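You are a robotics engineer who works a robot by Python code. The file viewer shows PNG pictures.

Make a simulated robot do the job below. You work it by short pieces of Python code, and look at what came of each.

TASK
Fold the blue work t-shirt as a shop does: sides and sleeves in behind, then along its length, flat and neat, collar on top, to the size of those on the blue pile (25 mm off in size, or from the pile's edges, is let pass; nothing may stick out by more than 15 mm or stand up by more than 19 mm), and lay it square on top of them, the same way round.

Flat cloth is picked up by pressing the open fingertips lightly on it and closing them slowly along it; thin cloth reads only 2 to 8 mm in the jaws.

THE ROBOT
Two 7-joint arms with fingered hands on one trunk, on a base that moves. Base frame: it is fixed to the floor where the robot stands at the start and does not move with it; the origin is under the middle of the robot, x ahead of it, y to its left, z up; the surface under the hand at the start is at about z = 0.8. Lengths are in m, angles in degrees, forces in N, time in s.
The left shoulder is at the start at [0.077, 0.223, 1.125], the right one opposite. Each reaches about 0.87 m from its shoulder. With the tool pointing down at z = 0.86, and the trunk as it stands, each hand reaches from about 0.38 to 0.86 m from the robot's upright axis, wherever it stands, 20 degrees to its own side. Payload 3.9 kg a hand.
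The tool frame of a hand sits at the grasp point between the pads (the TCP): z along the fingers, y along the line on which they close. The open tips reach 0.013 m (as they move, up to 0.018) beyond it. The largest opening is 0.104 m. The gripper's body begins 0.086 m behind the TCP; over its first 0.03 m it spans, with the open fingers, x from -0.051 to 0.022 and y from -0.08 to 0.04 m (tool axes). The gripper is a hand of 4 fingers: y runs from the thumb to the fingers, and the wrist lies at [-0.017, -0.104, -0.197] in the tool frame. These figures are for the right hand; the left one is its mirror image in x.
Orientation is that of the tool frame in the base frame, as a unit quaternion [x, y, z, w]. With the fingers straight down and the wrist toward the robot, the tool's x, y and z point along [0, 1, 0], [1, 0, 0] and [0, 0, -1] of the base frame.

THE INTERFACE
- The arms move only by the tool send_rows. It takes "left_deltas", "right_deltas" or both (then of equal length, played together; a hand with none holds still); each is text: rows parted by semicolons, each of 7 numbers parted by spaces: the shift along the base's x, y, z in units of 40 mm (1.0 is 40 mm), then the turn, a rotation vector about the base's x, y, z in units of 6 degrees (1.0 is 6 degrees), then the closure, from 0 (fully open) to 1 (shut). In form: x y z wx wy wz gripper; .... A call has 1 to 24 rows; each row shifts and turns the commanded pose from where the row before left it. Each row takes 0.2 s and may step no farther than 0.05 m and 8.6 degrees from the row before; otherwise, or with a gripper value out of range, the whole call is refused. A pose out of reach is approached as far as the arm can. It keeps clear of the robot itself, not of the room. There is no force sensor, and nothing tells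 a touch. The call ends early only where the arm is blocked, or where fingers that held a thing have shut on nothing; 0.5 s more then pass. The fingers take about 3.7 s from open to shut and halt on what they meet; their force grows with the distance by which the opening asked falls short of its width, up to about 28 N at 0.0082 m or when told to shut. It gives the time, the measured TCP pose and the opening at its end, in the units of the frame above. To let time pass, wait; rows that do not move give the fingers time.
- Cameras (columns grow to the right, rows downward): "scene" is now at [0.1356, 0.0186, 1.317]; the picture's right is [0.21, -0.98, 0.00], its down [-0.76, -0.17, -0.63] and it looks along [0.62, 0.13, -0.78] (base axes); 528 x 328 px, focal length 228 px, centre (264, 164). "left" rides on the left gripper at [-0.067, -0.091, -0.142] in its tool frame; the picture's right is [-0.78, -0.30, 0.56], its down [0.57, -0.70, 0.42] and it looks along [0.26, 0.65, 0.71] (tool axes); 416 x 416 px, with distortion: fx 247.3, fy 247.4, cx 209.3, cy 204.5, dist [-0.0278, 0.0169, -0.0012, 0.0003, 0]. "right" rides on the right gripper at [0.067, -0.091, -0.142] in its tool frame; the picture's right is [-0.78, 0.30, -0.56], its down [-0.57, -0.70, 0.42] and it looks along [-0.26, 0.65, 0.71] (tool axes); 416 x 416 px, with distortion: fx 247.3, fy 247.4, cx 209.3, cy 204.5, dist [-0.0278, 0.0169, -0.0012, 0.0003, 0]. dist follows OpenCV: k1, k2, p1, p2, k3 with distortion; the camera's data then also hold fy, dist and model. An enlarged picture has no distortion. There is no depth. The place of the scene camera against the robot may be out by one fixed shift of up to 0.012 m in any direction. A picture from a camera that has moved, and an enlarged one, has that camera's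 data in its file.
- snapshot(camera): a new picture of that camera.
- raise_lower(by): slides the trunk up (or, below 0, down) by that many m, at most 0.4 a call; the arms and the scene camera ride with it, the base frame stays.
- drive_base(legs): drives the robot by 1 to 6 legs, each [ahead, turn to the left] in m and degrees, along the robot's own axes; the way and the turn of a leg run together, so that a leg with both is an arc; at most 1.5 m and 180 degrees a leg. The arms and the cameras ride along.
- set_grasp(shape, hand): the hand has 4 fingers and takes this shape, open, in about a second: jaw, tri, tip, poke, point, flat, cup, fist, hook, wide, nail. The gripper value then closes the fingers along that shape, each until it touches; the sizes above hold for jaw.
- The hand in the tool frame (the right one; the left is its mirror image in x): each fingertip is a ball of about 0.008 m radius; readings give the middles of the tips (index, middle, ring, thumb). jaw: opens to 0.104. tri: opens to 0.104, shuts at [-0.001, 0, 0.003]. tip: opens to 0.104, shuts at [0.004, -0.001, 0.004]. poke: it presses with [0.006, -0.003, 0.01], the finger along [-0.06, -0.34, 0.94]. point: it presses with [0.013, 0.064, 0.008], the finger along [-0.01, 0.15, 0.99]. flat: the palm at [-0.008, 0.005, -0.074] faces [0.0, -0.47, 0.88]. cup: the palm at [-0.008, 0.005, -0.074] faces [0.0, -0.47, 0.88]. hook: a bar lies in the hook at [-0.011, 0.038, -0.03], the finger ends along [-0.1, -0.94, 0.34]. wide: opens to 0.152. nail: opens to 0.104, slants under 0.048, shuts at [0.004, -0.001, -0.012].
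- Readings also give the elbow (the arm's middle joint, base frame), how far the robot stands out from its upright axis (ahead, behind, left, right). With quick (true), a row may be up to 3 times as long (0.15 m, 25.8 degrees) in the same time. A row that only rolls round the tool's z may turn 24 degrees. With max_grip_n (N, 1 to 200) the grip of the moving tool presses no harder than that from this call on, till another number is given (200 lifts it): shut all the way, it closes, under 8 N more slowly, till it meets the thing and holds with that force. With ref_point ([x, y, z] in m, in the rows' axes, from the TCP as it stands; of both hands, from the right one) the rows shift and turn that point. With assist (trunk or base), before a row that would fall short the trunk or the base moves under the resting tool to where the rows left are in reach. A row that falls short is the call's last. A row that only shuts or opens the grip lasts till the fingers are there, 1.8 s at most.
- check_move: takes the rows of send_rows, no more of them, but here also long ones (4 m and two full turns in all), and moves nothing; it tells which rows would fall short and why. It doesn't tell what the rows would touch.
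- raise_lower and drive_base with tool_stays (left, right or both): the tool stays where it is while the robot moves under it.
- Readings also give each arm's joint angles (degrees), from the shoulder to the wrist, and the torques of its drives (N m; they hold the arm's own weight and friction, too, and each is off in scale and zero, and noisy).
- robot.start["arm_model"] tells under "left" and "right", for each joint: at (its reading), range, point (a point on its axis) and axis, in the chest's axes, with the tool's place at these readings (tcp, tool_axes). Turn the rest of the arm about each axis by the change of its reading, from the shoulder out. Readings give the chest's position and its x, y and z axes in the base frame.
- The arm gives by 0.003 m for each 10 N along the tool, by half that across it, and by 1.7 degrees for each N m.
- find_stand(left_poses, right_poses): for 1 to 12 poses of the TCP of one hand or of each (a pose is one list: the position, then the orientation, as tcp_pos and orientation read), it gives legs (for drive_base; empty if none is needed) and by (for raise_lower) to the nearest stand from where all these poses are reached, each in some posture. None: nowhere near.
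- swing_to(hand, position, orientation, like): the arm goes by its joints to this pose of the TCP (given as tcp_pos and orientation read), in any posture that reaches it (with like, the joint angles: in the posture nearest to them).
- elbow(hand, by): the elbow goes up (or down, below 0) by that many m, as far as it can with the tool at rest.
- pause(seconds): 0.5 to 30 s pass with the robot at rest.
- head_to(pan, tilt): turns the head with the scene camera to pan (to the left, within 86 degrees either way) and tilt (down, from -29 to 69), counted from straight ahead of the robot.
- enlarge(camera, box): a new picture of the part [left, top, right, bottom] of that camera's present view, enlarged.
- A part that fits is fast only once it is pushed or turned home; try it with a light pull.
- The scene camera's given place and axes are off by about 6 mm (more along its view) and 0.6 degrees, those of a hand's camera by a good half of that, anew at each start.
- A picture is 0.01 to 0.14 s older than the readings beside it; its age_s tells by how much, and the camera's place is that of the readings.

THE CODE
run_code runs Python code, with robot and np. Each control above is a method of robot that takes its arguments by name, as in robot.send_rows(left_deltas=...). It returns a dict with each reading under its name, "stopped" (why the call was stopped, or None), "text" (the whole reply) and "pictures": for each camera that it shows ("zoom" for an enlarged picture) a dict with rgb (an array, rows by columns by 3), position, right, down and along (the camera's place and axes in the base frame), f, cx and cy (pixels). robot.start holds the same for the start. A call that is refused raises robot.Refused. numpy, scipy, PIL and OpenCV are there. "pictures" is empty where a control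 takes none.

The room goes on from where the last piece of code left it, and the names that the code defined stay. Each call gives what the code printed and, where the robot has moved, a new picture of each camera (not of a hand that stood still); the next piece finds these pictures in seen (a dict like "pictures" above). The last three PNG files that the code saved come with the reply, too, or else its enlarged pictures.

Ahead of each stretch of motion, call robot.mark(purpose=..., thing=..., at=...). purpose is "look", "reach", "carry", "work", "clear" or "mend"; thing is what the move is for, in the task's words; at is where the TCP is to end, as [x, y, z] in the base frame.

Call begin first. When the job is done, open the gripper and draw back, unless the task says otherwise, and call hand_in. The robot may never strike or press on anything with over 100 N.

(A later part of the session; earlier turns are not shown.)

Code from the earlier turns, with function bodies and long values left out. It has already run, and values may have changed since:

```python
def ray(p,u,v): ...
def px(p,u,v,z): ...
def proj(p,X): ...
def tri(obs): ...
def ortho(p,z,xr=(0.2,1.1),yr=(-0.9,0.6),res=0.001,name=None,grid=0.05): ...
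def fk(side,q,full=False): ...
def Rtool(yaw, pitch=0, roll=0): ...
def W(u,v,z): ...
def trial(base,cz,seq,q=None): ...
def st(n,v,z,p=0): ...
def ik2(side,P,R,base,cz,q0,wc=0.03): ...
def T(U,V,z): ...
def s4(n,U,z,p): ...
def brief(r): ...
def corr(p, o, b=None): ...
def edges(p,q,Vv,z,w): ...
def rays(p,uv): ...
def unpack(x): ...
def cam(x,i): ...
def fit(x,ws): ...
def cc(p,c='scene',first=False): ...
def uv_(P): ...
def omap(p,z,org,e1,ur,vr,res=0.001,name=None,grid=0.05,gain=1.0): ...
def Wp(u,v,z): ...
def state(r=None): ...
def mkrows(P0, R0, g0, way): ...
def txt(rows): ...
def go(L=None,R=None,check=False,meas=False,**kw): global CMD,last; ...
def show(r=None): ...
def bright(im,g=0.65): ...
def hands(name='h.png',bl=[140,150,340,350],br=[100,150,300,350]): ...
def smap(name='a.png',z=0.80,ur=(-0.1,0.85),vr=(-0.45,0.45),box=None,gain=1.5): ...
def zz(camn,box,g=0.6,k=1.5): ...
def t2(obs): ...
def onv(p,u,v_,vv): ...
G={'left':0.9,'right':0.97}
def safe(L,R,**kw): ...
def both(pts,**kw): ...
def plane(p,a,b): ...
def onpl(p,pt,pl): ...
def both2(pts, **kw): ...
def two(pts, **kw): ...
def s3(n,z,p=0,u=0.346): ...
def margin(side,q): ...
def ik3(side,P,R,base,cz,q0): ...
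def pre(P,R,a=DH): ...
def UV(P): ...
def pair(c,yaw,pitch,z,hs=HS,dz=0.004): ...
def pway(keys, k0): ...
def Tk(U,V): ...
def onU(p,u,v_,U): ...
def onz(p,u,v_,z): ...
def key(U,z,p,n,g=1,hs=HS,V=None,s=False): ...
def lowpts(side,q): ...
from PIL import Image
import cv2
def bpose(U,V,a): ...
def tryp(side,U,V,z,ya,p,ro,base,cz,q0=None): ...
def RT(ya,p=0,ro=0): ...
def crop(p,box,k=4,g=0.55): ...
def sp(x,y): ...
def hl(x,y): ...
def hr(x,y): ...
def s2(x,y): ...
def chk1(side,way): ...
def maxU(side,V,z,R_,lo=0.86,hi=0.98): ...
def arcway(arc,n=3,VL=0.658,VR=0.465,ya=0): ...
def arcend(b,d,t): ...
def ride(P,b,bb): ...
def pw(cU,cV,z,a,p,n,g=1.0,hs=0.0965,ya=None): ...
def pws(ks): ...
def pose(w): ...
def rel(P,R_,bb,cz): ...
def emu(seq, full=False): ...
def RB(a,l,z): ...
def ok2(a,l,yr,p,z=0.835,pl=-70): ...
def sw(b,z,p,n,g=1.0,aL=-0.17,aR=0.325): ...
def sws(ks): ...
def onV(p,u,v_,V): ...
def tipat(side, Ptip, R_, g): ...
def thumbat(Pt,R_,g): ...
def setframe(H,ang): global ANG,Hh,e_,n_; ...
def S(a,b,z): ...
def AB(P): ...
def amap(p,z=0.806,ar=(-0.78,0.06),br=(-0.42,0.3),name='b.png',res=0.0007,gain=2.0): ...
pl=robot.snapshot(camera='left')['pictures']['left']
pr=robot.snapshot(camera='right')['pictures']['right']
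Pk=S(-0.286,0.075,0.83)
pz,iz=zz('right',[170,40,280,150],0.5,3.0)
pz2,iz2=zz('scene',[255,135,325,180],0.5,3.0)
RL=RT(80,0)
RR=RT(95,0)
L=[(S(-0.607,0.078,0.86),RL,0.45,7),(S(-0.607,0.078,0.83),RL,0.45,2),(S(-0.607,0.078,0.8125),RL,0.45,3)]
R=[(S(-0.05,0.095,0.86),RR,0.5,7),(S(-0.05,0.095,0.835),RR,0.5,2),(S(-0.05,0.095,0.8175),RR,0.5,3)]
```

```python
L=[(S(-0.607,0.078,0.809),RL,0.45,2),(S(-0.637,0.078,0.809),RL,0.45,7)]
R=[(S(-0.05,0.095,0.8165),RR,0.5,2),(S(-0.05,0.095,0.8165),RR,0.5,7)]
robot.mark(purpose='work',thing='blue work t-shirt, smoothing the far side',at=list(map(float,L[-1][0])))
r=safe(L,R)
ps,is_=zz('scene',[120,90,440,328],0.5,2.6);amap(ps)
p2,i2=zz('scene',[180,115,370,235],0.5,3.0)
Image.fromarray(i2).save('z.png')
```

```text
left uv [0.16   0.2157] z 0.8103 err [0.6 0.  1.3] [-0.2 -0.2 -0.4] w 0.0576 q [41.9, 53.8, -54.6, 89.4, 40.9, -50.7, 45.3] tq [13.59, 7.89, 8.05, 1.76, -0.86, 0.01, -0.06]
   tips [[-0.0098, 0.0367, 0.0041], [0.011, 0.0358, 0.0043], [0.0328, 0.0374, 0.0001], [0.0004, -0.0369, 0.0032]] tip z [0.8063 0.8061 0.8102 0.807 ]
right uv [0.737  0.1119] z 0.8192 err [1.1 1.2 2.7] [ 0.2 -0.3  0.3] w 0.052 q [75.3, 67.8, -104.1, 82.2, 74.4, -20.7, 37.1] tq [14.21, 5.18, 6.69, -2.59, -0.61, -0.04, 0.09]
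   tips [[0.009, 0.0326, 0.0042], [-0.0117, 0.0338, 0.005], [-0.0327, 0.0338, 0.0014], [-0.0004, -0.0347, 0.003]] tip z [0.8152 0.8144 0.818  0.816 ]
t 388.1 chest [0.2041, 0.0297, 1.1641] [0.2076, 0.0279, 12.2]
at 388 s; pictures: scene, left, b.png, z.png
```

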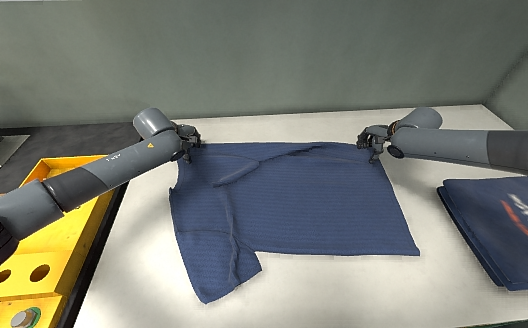

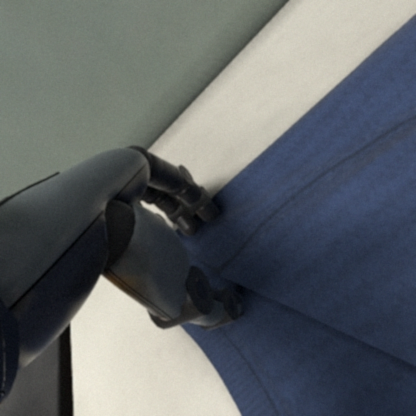

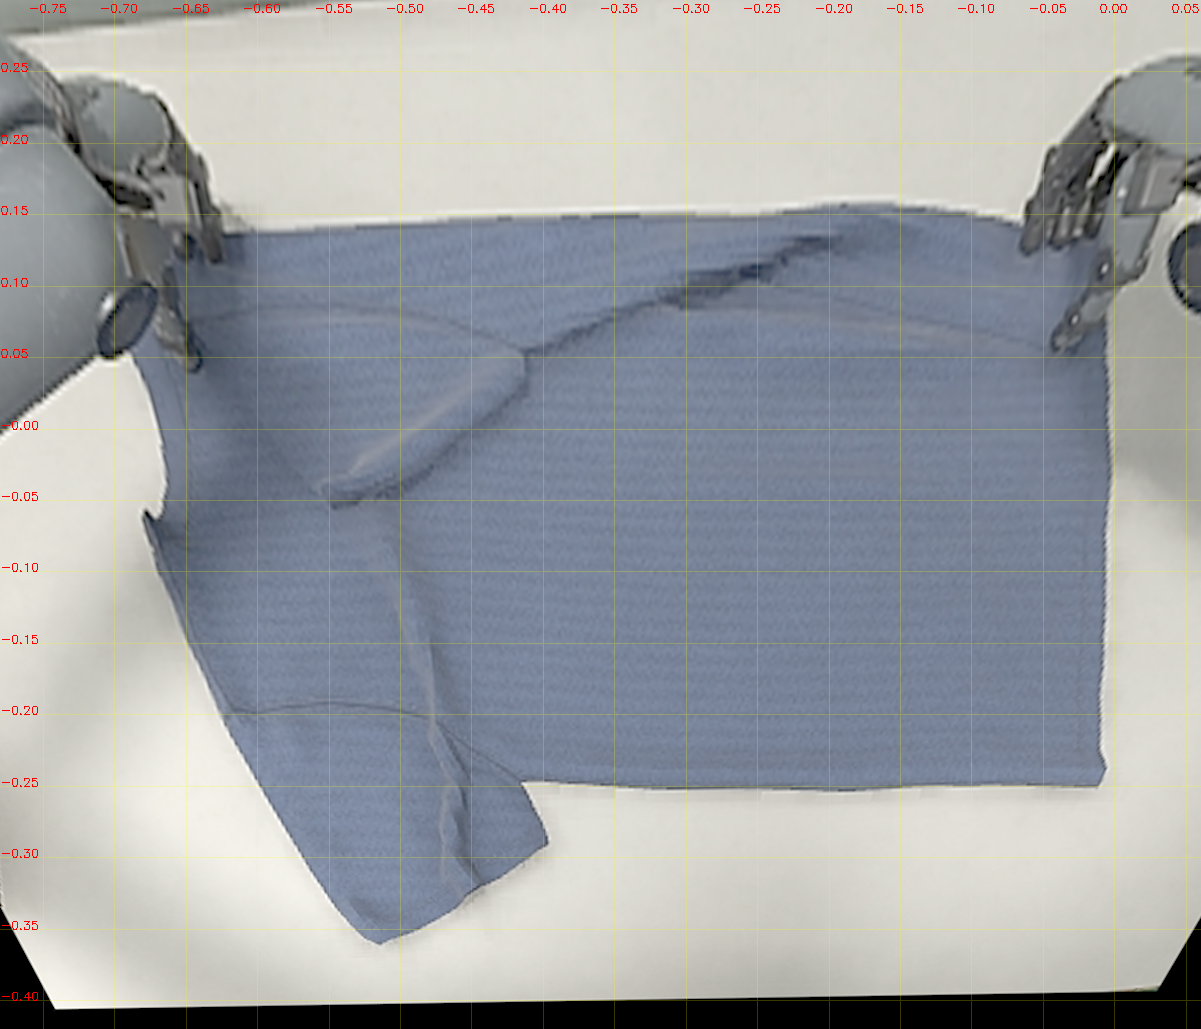

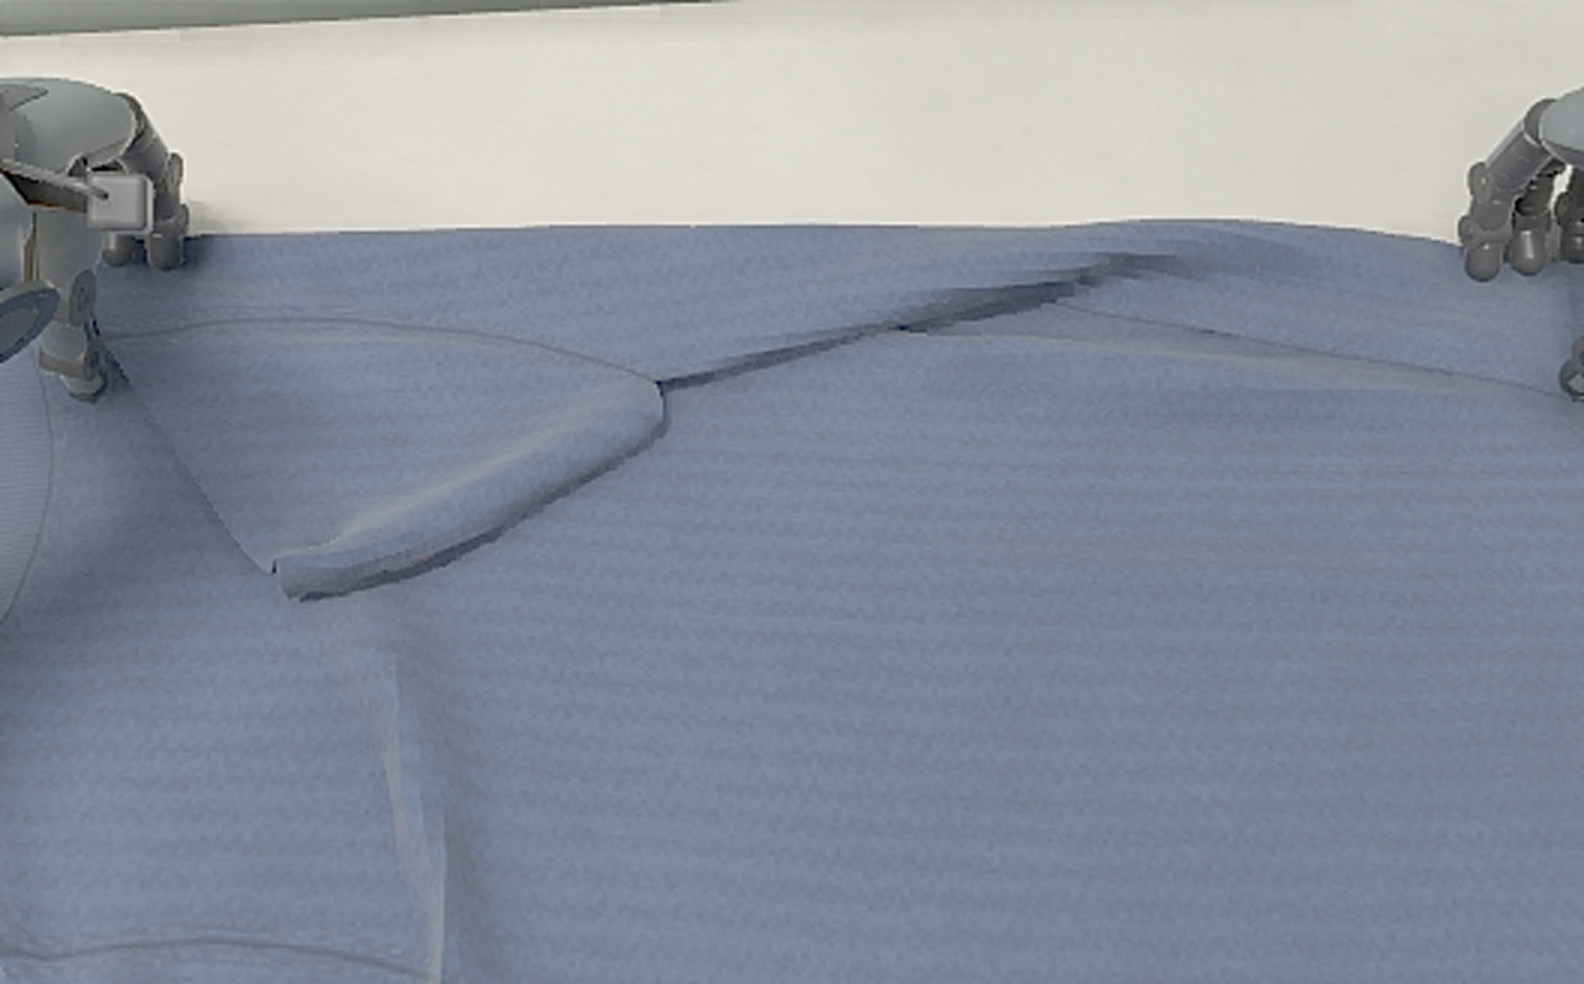

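```python
a,b=hands('h.png',bl=[216,100,416,300],br=[0,0,200,200])
print(AB(np.array([tri(pl,(627/2.2,447/2.2),p2,(279/3,583/3))[0]])) if False else '')
```

```text
at 388 s; pictures: h.png
```

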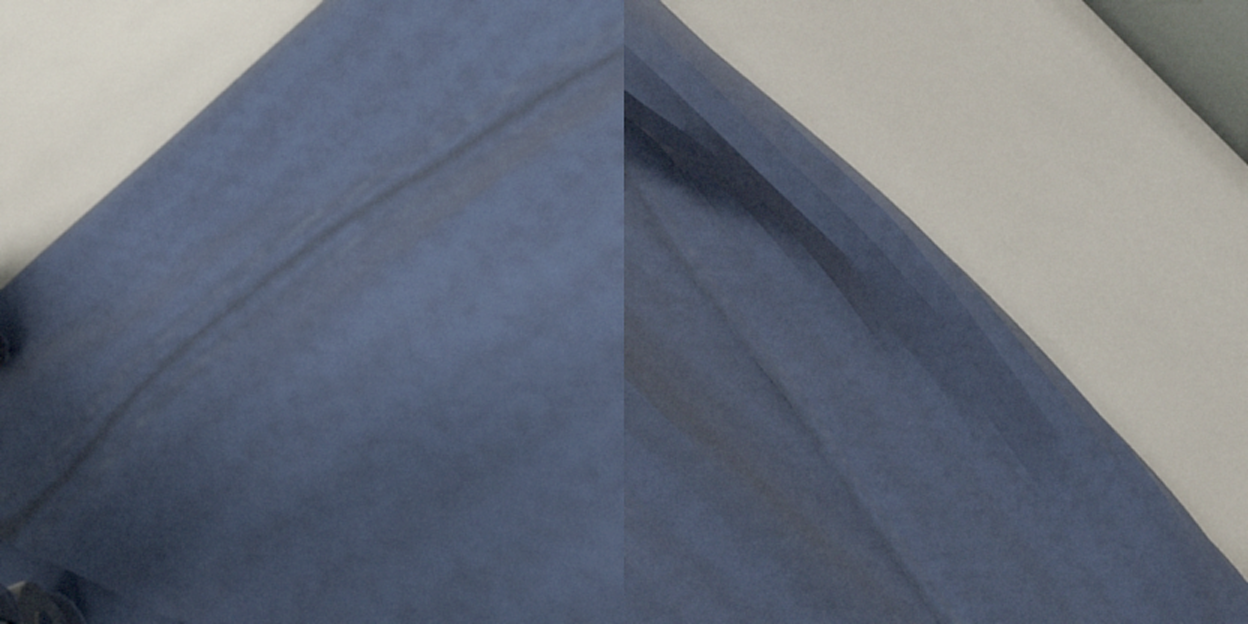

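```python
L_=cc(pl,'left');R_=cc(pr,'right');S_=cc(p2)
for nm,obs in dict(cufftip=[(L_,627/2.2,447/2.2),(S_,279/3,583/3)],armpit=[(L_,697/2.2,208/2.2),(S_,687/3,412/3),(R_,(1318-915.2)/2.2,60/2.2)],cuffnear=[(S_,690/3,460/3),(R_,(1292-915.2)/2.2,62/2.2)],notch=[(L_,630/2.2,160/2.2),(S_,740/3,263/3)],neck=[(L_,490/2.2,592/2.2)]).items():
    if len(obs)>1:
        X,e=tri(obs);print(nm,AB(X[None]),e)
```

```text
cufftip [[-0.5488 -0.0642  0.819 ]] [array([-2. , -2.7]), array([-0.9,  3.6])]
armpit [[-0.4017  0.0277  0.8155]] [array([-3.9, -2.1]), array([0.6, 1.4]), array([-2.8,  0.9])]
cuffnear [[-0.4014  0.0138  0.8085]] [array([-0.4, -1.8]), array([-1.3,  0.6])]
notch [[-0.3808  0.108   0.8169]] [array([-2.2, -1.4]), array([0.7, 3.3])]
at 388 s; pictures: none, as the robot has not moved
```

```python
RR=RT(98,0)
R=[(S(-0.055,0.095,0.85),RR,0.45,2),(S(-0.10,0.098,0.872),RR,0.4,2),(S(-0.255,0.105,0.868),RR,0.3,5)]
robot.mark(purpose='reach',thing='pleat in the far flap of the blue work t-shirt',at=list(map(float,S(-0.255,0.105,0.826))))
r=safe(None,R)
p2,i2=zz('scene',[230,115,370,205],0.5,3.0)
Image.fromarray(i2).save('z.png')
pz,iz=zz('right',[40,100,340,400],0.5,3.0)
Image.fromarray(iz).save('z2.png')
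```

```text
left uv [0.1595 0.2166] z 0.8104 err [1.2 0.9 1.4] [-0.1 -0.2 -0.2] w 0.058 q [42.1, 54.0, -54.5, 89.4, 41.0, -50.9, 45.2] tq [14.12, 6.81, 7.48, 2.45, -0.82, 0.32, 0.05]
   tips [[-0.0096, 0.0367, 0.0041], [0.0111, 0.0366, 0.0039], [0.0328, 0.0374, 0.0001], [0.0004, -0.0369, 0.0032]] tip z [0.8065 0.8066 0.8104 0.807 ]
right uv [0.5389 0.1631] z 0.8665 err [ 0.4  0.4 -1.5] [0.1 0.1 0.1] w 0.072 q [83.0, 53.7, -100.6, 88.8, 59.2, -36.3, 61.5] tq [19.79, 4.99, 10.46, -2.59, -0.85, 0.28, 0.06]
   tips [[0.0111, 0.0425, 0.0035], [-0.0109, 0.0437, 0.0038], [-0.0332, 0.0445, 0.0001], [-0.0007, -0.045, 0.0034]] tip z [0.863  0.8626 0.8663 0.8631]
t 390.6 chest [0.2051, 0.0288, 1.1632] [0.2075, 0.0278, 12.2]
at 391 s; pictures: scene, right, z.png, z2.png
```

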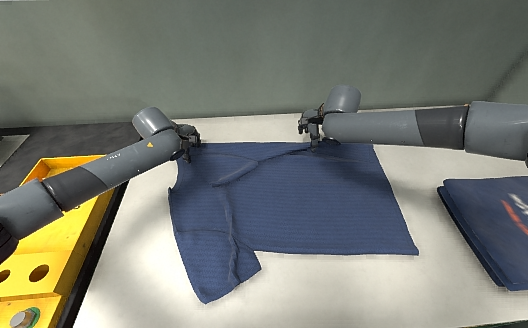

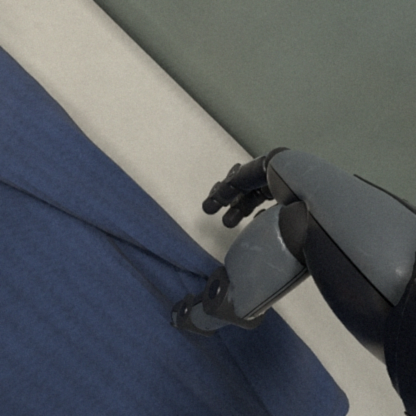

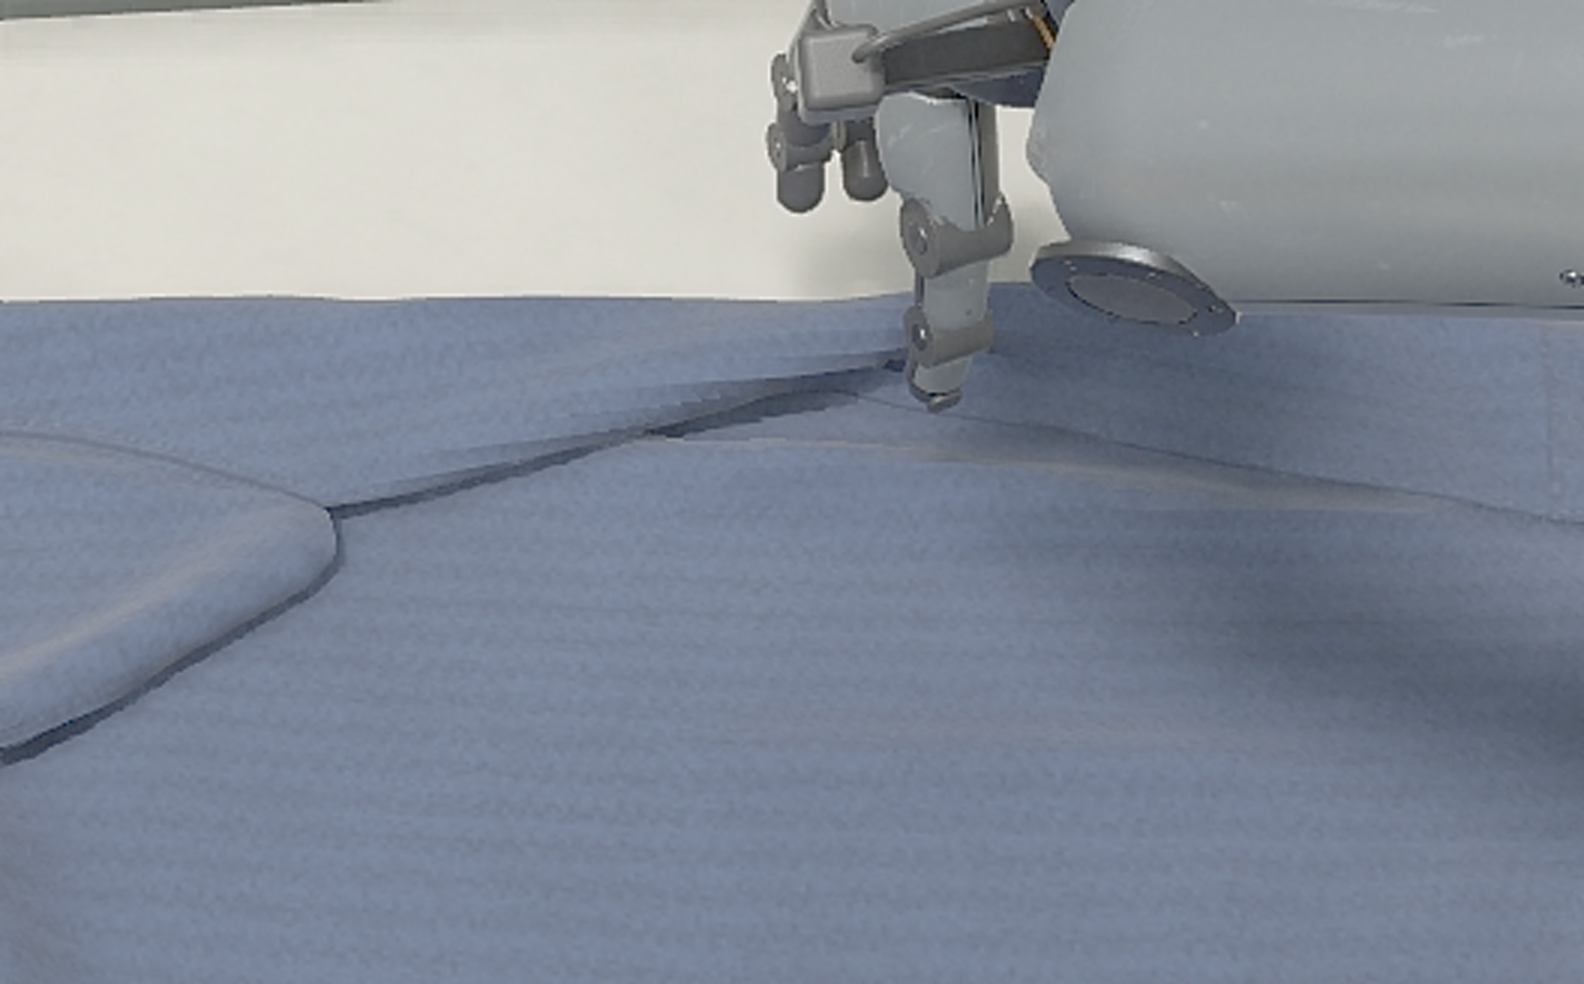

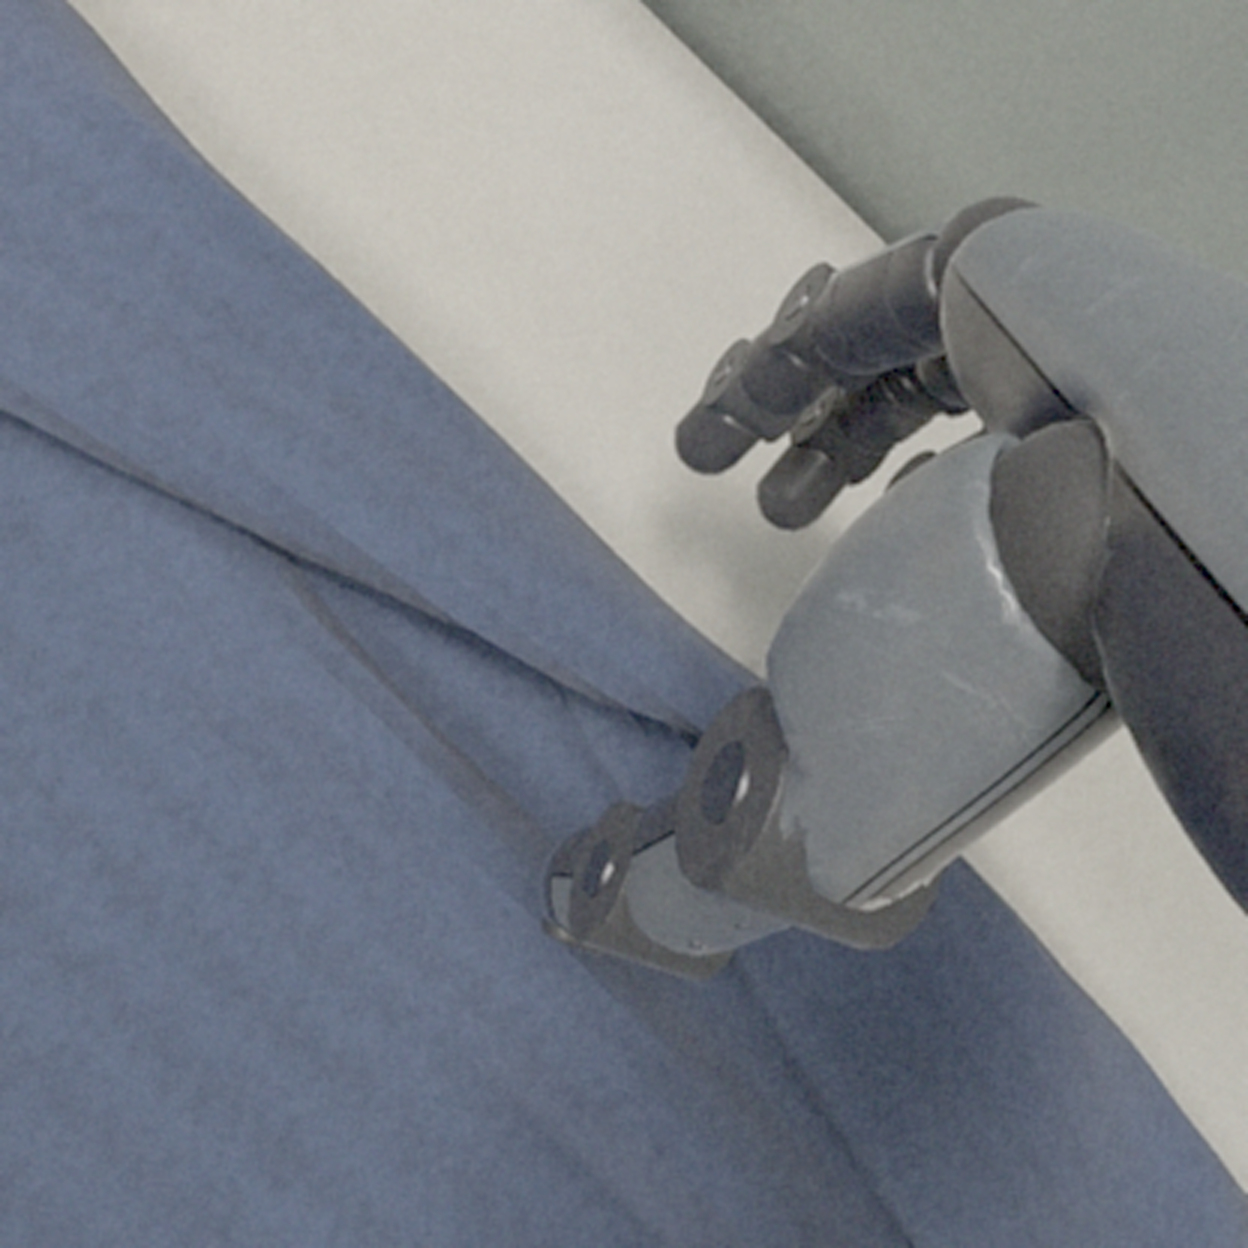

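```python
R_=cc(pz,'right');S_=cc(p2)
for nm,obs in dict(junction=[(R_,283/3,558/3),(S_,648/3,435/3)],emerge=[(R_,560/3,685/3),(S_,850/3,395/3)]).items():
    X,e=tri(obs);print(nm,AB(X[None]),e)
# silhouettes as lines in (b,z)
def line(p,u,v,zs=(0.80,0.81,0.82,0.83,0.84)):
    o,d=ray(p,u,v);return AB(np.array([o+d*(z-o[2])/d[2] for z in zs]))
for nm,p,u,v in [('sc far',S_,800,300),('sc far2',S_,600,297),('r far',R_,570,535),('r far2',R_,420,380),('r far3',R_,720,660),('sc ridge',S_,900,440),('r ridge',R_,470,760),('sc pleat top',S_,800,355),('r pleat',R_,520,640)]:
    print(nm,line(p,u/3,v/3).tolist())
```

```text
junction [[-0.3171  0.0881  0.8044]] [array([-1. , -2.6]), array([1.6, 0.7])]
emerge [[-0.2521  0.1136  0.7992]] [array([0.4, 0.4]), array([-0.4,  0. ])]
sc far [[-0.2639, 0.1577, 0.8], [-0.2661, 0.1468, 0.81], [-0.2684, 0.1358, 0.82], [-0.2706, 0.1249, 0.83], [-0.2729, 0.114, 0.84]]
sc far2 [[-0.3308, 0.1577, 0.8], [-0.3319, 0.1468, 0.81], [-0.3329, 0.1359, 0.82], [-0.334, 0.1249, 0.83], [-0.3351, 0.114, 0.84]]
r far [[-0.2744, 0.1442, 0.8], [-0.2755, 0.1374, 0.81], [-0.2767, 0.1306, 0.82], [-0.2778, 0.1238, 0.83], [-0.279, 0.1171, 0.84]]
r far2 [[-0.3274, 0.1447, 0.8], [-0.3261, 0.1379, 0.81], [-0.3247, 0.1311, 0.82], [-0.3233, 0.1243, 0.83], [-0.322, 0.1175, 0.84]]
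r far3 [[-0.2234, 0.1502, 0.8], [-0.2269, 0.1431, 0.81], [-0.2305, 0.136, 0.82], [-0.234, 0.129, 0.83], [-0.2375, 0.1219, 0.84]]
sc ridge [[-0.2381, 0.0929, 0.8], [-0.2408, 0.0831, 0.81], [-0.2435, 0.0733, 0.82], [-0.2462, 0.0635, 0.83], [-0.2489, 0.0537, 0.84]]
r ridge [[-0.258, 0.086, 0.8], [-0.2599, 0.082, 0.81], [-0.2618, 0.0779, 0.82], [-0.2637, 0.0739, 0.83], [-0.2657, 0.0699, 0.84]]
sc pleat top [[-0.2663, 0.1311, 0.8], [-0.2685, 0.1207, 0.81], [-0.2707, 0.1102, 0.82], [-0.2729, 0.0997, 0.83], [-0.2751, 0.0893, 0.84]]
r pleat [[-0.2667, 0.1141, 0.8], [-0.2682, 0.1087, 0.81], [-0.2697, 0.1034, 0.82], [-0.2712, 0.098, 0.83], [-0.2727, 0.0926, 0.84]]
at 391 s; pictures: none, as the robot has not moved
```

```python
RR=RT(104,0)
R=[(S(-0.258,0.116,0.845),RR,0.52,3),(S(-0.258,0.116,0.823),RR,0.52,3),(S(-0.258,0.113,0.823),RR,1.0,10),(S(-0.258,0.113,0.823),RR,1.0,1),(S(-0.256,0.103,0.853),RR,1.0,4)]
robot.mark(purpose='work',thing='pleat in the far flap of the blue work t-shirt',at=list(map(float,R[-1][0])))
r=safe(None,R)
p2,i2=zz('scene',[230,115,370,205],0.5,3.0)
Image.fromarray(i2).save('z.png')
pz,iz=zz('right',[40,100,340,400],0.5,3.0)
Image.fromarray(iz).save('z2.png')
```

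```text
STOPPED stopped in row 8 (right hand): the held thing left the tool; the commanded pose is now the measured one
left uv [0.1593 0.2167] z 0.8107 err [0. 0. 0.] [0. 0. 0.] w 0.0576 q [42.0, 54.1, -54.5, 89.6, 40.9, -50.9, 45.3] tq [15.55, 6.58, 8.14, 2.57, -0.88, 0.29, -0.02]
   tips [[-0.01, 0.0357, 0.0046], [0.0106, 0.0365, 0.0037], [0.0328, 0.0374, 0.0001], [0.0004, -0.0369, 0.0032]] tip z [0.8063 0.8071 0.8107 0.8073]
right uv [0.5386 0.1743] z 0.8213 err [0. 0. 0.] [0. 0. 0.] w 0.038 q [79.0, 48.5, -101.2, 80.5, 62.0, -29.4, 52.4] tq [20.28, 5.66, 9.83, -2.29, -0.88, 0.46, 0.12]
   tips [[0.0084, 0.0282, 0.004], [-0.0108, 0.0269, 0.0026], [-0.0327, 0.0271, 0.0], [0.0004, -0.0273, 0.0032]] tip z [0.8173 0.8187 0.8212 0.8181]
t 393.8 chest [0.2055, 0.0296, 1.1629] [0.2075, 0.0278, 12.2]
at 394 s; pictures: scene, right, z.png, z2.png
```

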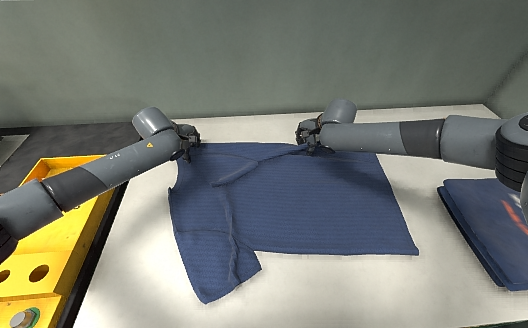

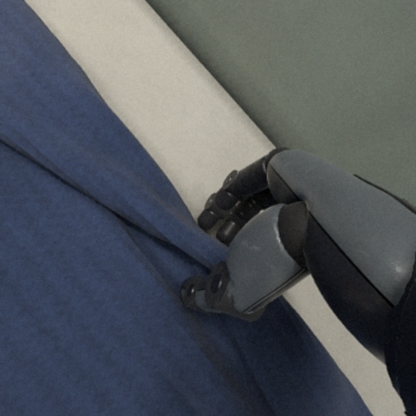

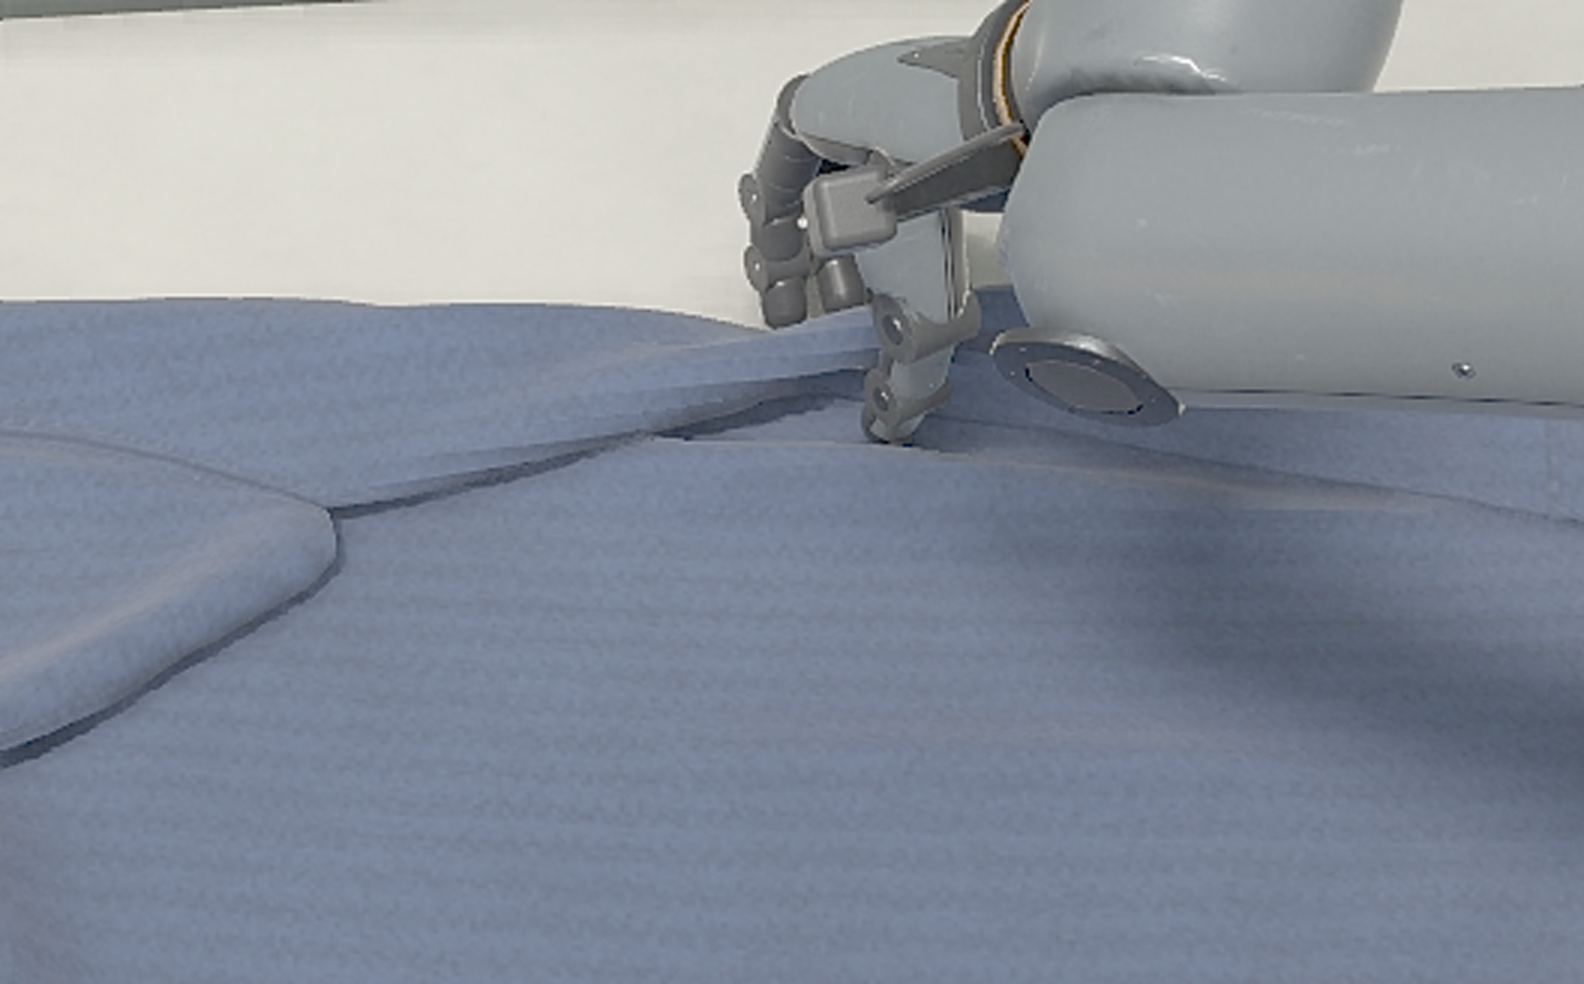

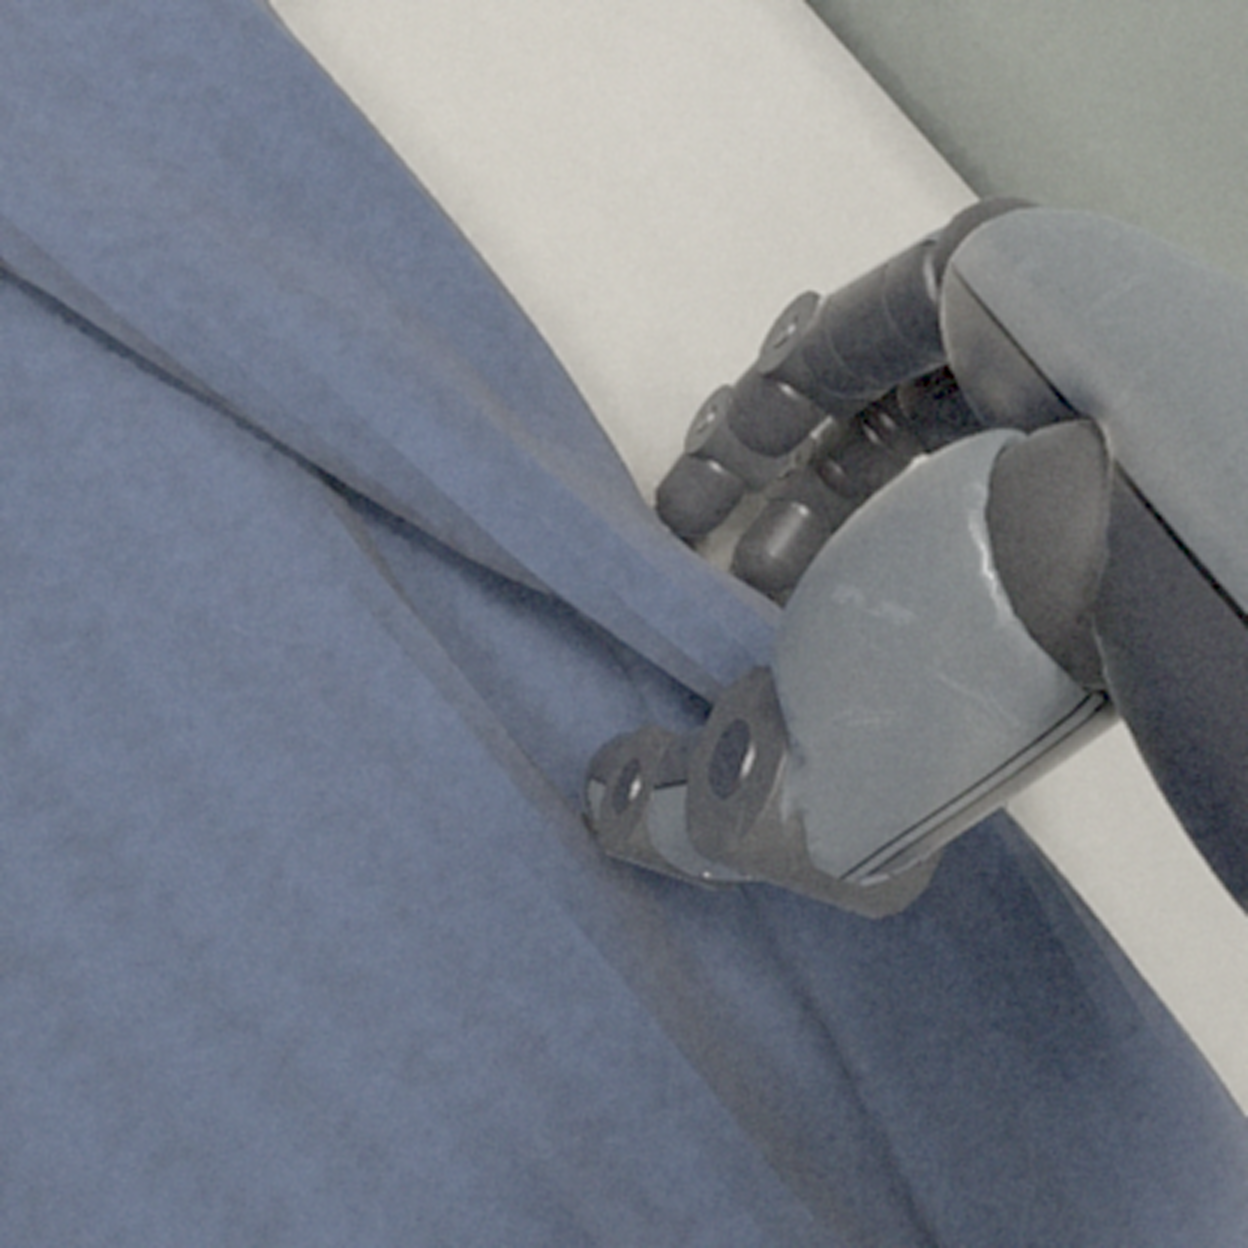

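```python
G['right']=0.635
R=[(S(-0.258,0.116,0.8235),RR,1.0,8),(S(-0.258,0.116,0.8235),RR,1.0,1),(S(-0.256,0.105,0.853),RR,1.0,4)]
r=safe(None,R)
p2,i2=zz('scene',[230,115,370,205],0.5,3.0)
Image.fromarray(i2).save('z.png')
pz,iz=zz('right',[40,100,340,400],0.5,3.0)
Image.fromarray(iz).save('z2.png')
```

```text
left uv [0.1594 0.2167] z 0.8108 err [ 0.  -0.1  0.1] [0. 0. 0.] w 0.0576 q [42.0, 54.0, -54.5, 89.6, 40.9, -50.9, 45.3] tq [14.88, 6.88, 8.51, 2.78, -1.0, 0.38, 0.01]
   tips [[-0.01, 0.0357, 0.0046], [0.0113, 0.0371, 0.0041], [0.0328, 0.0374, 0.0001], [0.0004, -0.0369, 0.0032]] tip z [0.8064 0.8068 0.8108 0.8074]
right uv [0.5377 0.1628] z 0.8532 err [-0.2  0.4  0.2] [-0.   0.2 -0.1] w 0.0064 q [81.2, 53.2, -100.0, 87.1, 62.1, -32.5, 53.0] tq [20.07, 5.59, 10.14, -3.1, -0.86, 0.27, 0.04]
   tips [[0.0086, 0.0131, 0.0044], [-0.0114, 0.0135, 0.0038], [-0.0296, 0.0059, -0.0007], [0.0016, -0.0031, 0.0002]] tip z [0.8488 0.8494 0.8539 0.853 ]
t 397.4 chest [0.2054, 0.0297, 1.1629] [0.2075, 0.0278, 12.2]
at 398 s; pictures: scene, right, z.png, z2.png
```

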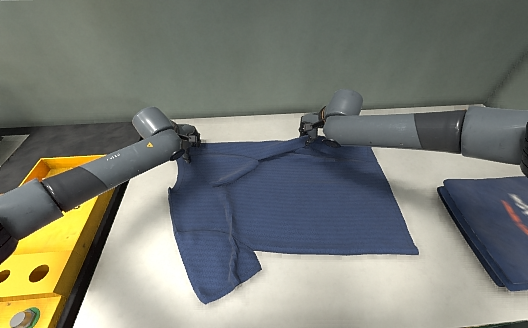

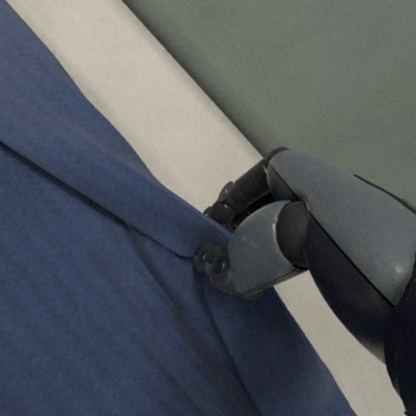

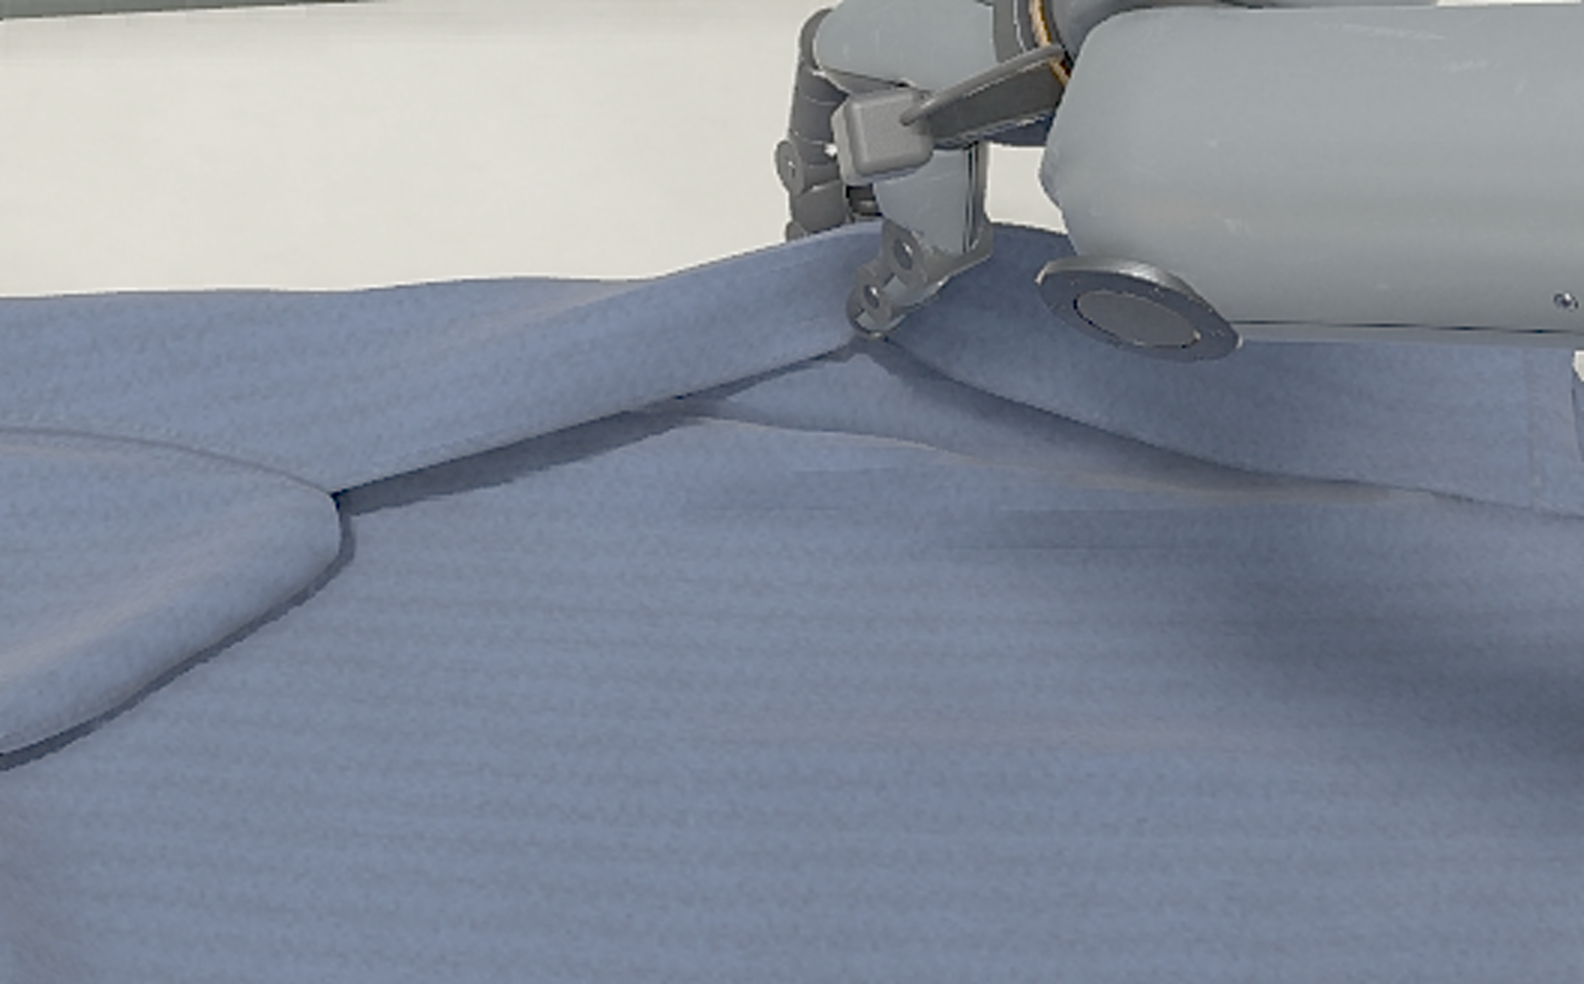

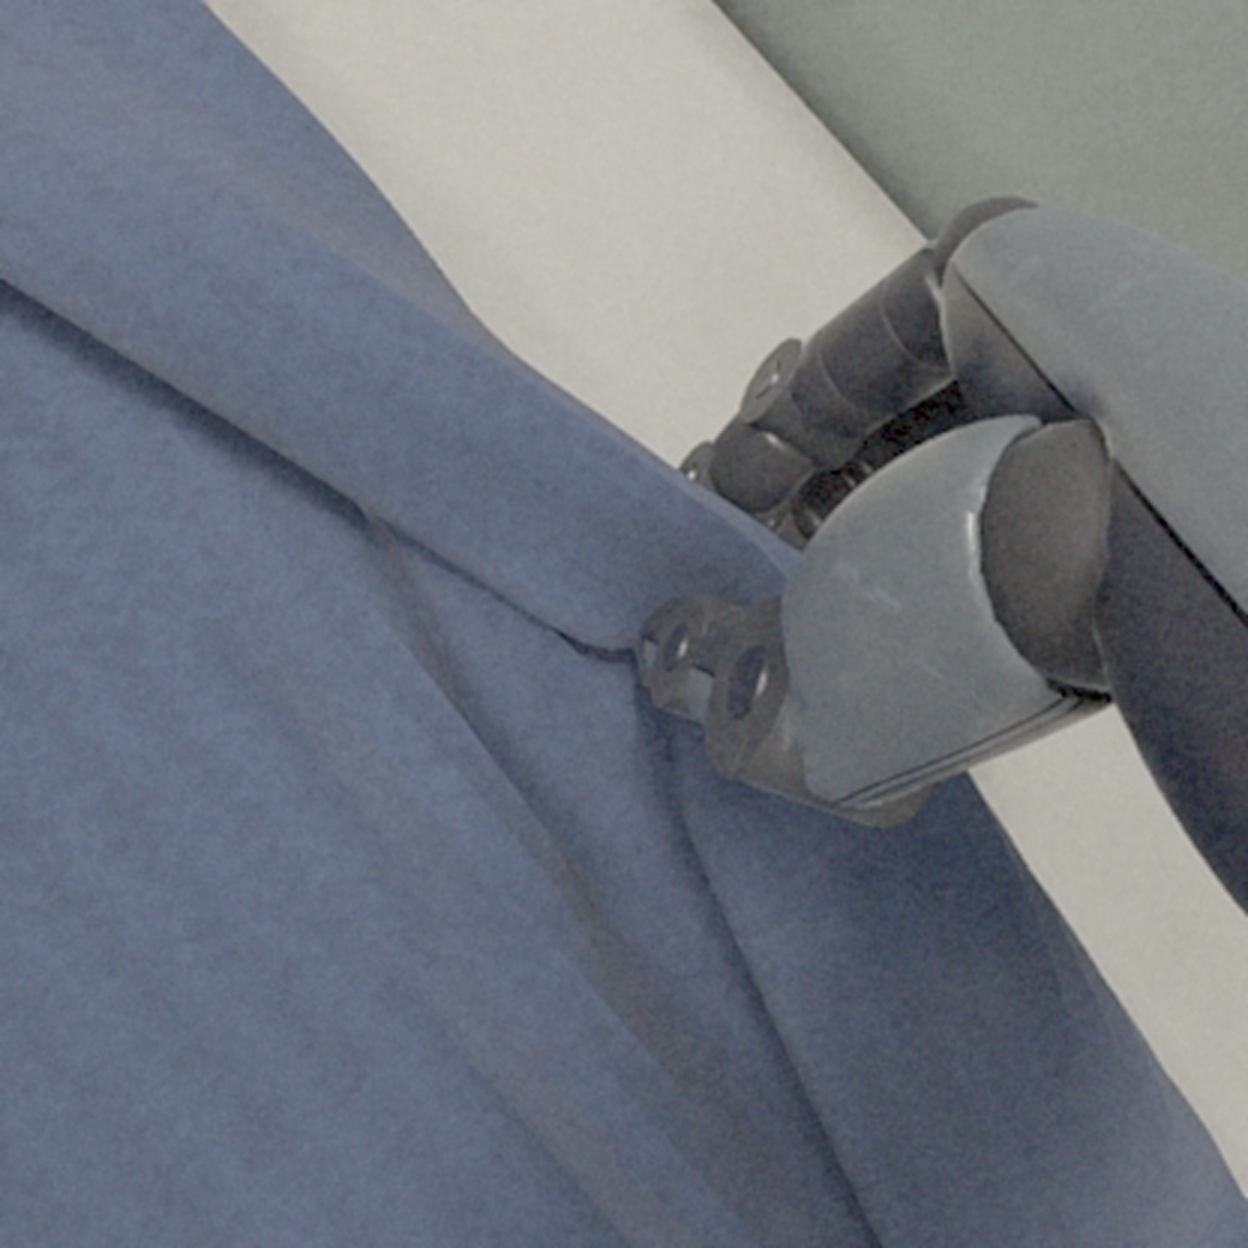

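```python
RR=RT(92,0)
R=[(S(-0.251,0.070,0.850),RT(97,0),1.0,4),(S(-0.249,0.056,0.836),RR,1.0,3),(S(-0.249,0.056,0.822),RR,1.0,3)]
robot.mark(purpose='work',thing='far flap of the blue work t-shirt',at=list(map(float,R[-1][0])))
r=safe(None,R)
p2,i2=zz('scene',[230,115,370,205],0.5,3.0)
Image.fromarray(i2).save('z.png')
pz,iz=zz('right',[40,100,340,400],0.5,3.0)
Image.fromarray(iz).save('z2.png')
```

```text
left uv [0.1595 0.2165] z 0.8109 err [-0.1 -0.3  0.2] [ 0.  -0.  -0.2] w 0.058 q [42.0, 54.1, -54.5, 89.6, 40.9, -50.9, 45.2] tq [14.91, 7.36, 8.3, 2.3, -1.07, 0.29, -0.02]
   tips [[-0.0105, 0.0376, 0.0044], [0.0113, 0.0371, 0.0041], [0.0328, 0.0374, 0.0001], [0.0004, -0.0369, 0.0032]] tip z [0.8067 0.8069 0.8109 0.8075]
right uv [0.5347 0.1141] z 0.8234 err [0.6 0.4 1.4] [ 0.3 -0.  -0. ] w 0.0064 q [74.6, 57.7, -98.6, 98.2, 41.2, -41.7, 79.0] tq [15.8, 5.51, 8.86, -0.94, -0.78, -0.15, 0.06]
   tips [[0.0086, 0.0131, 0.0044], [-0.0114, 0.0135, 0.0038], [-0.0296, 0.0059, -0.0007], [0.0016, -0.0031, 0.0002]] tip z [0.8191 0.8196 0.824  0.8232]
t 400.2 chest [0.2051, 0.0296, 1.1629] [0.2075, 0.0278, 12.2]
at 400 s; pictures: scene, right, z.png, z2.png
```

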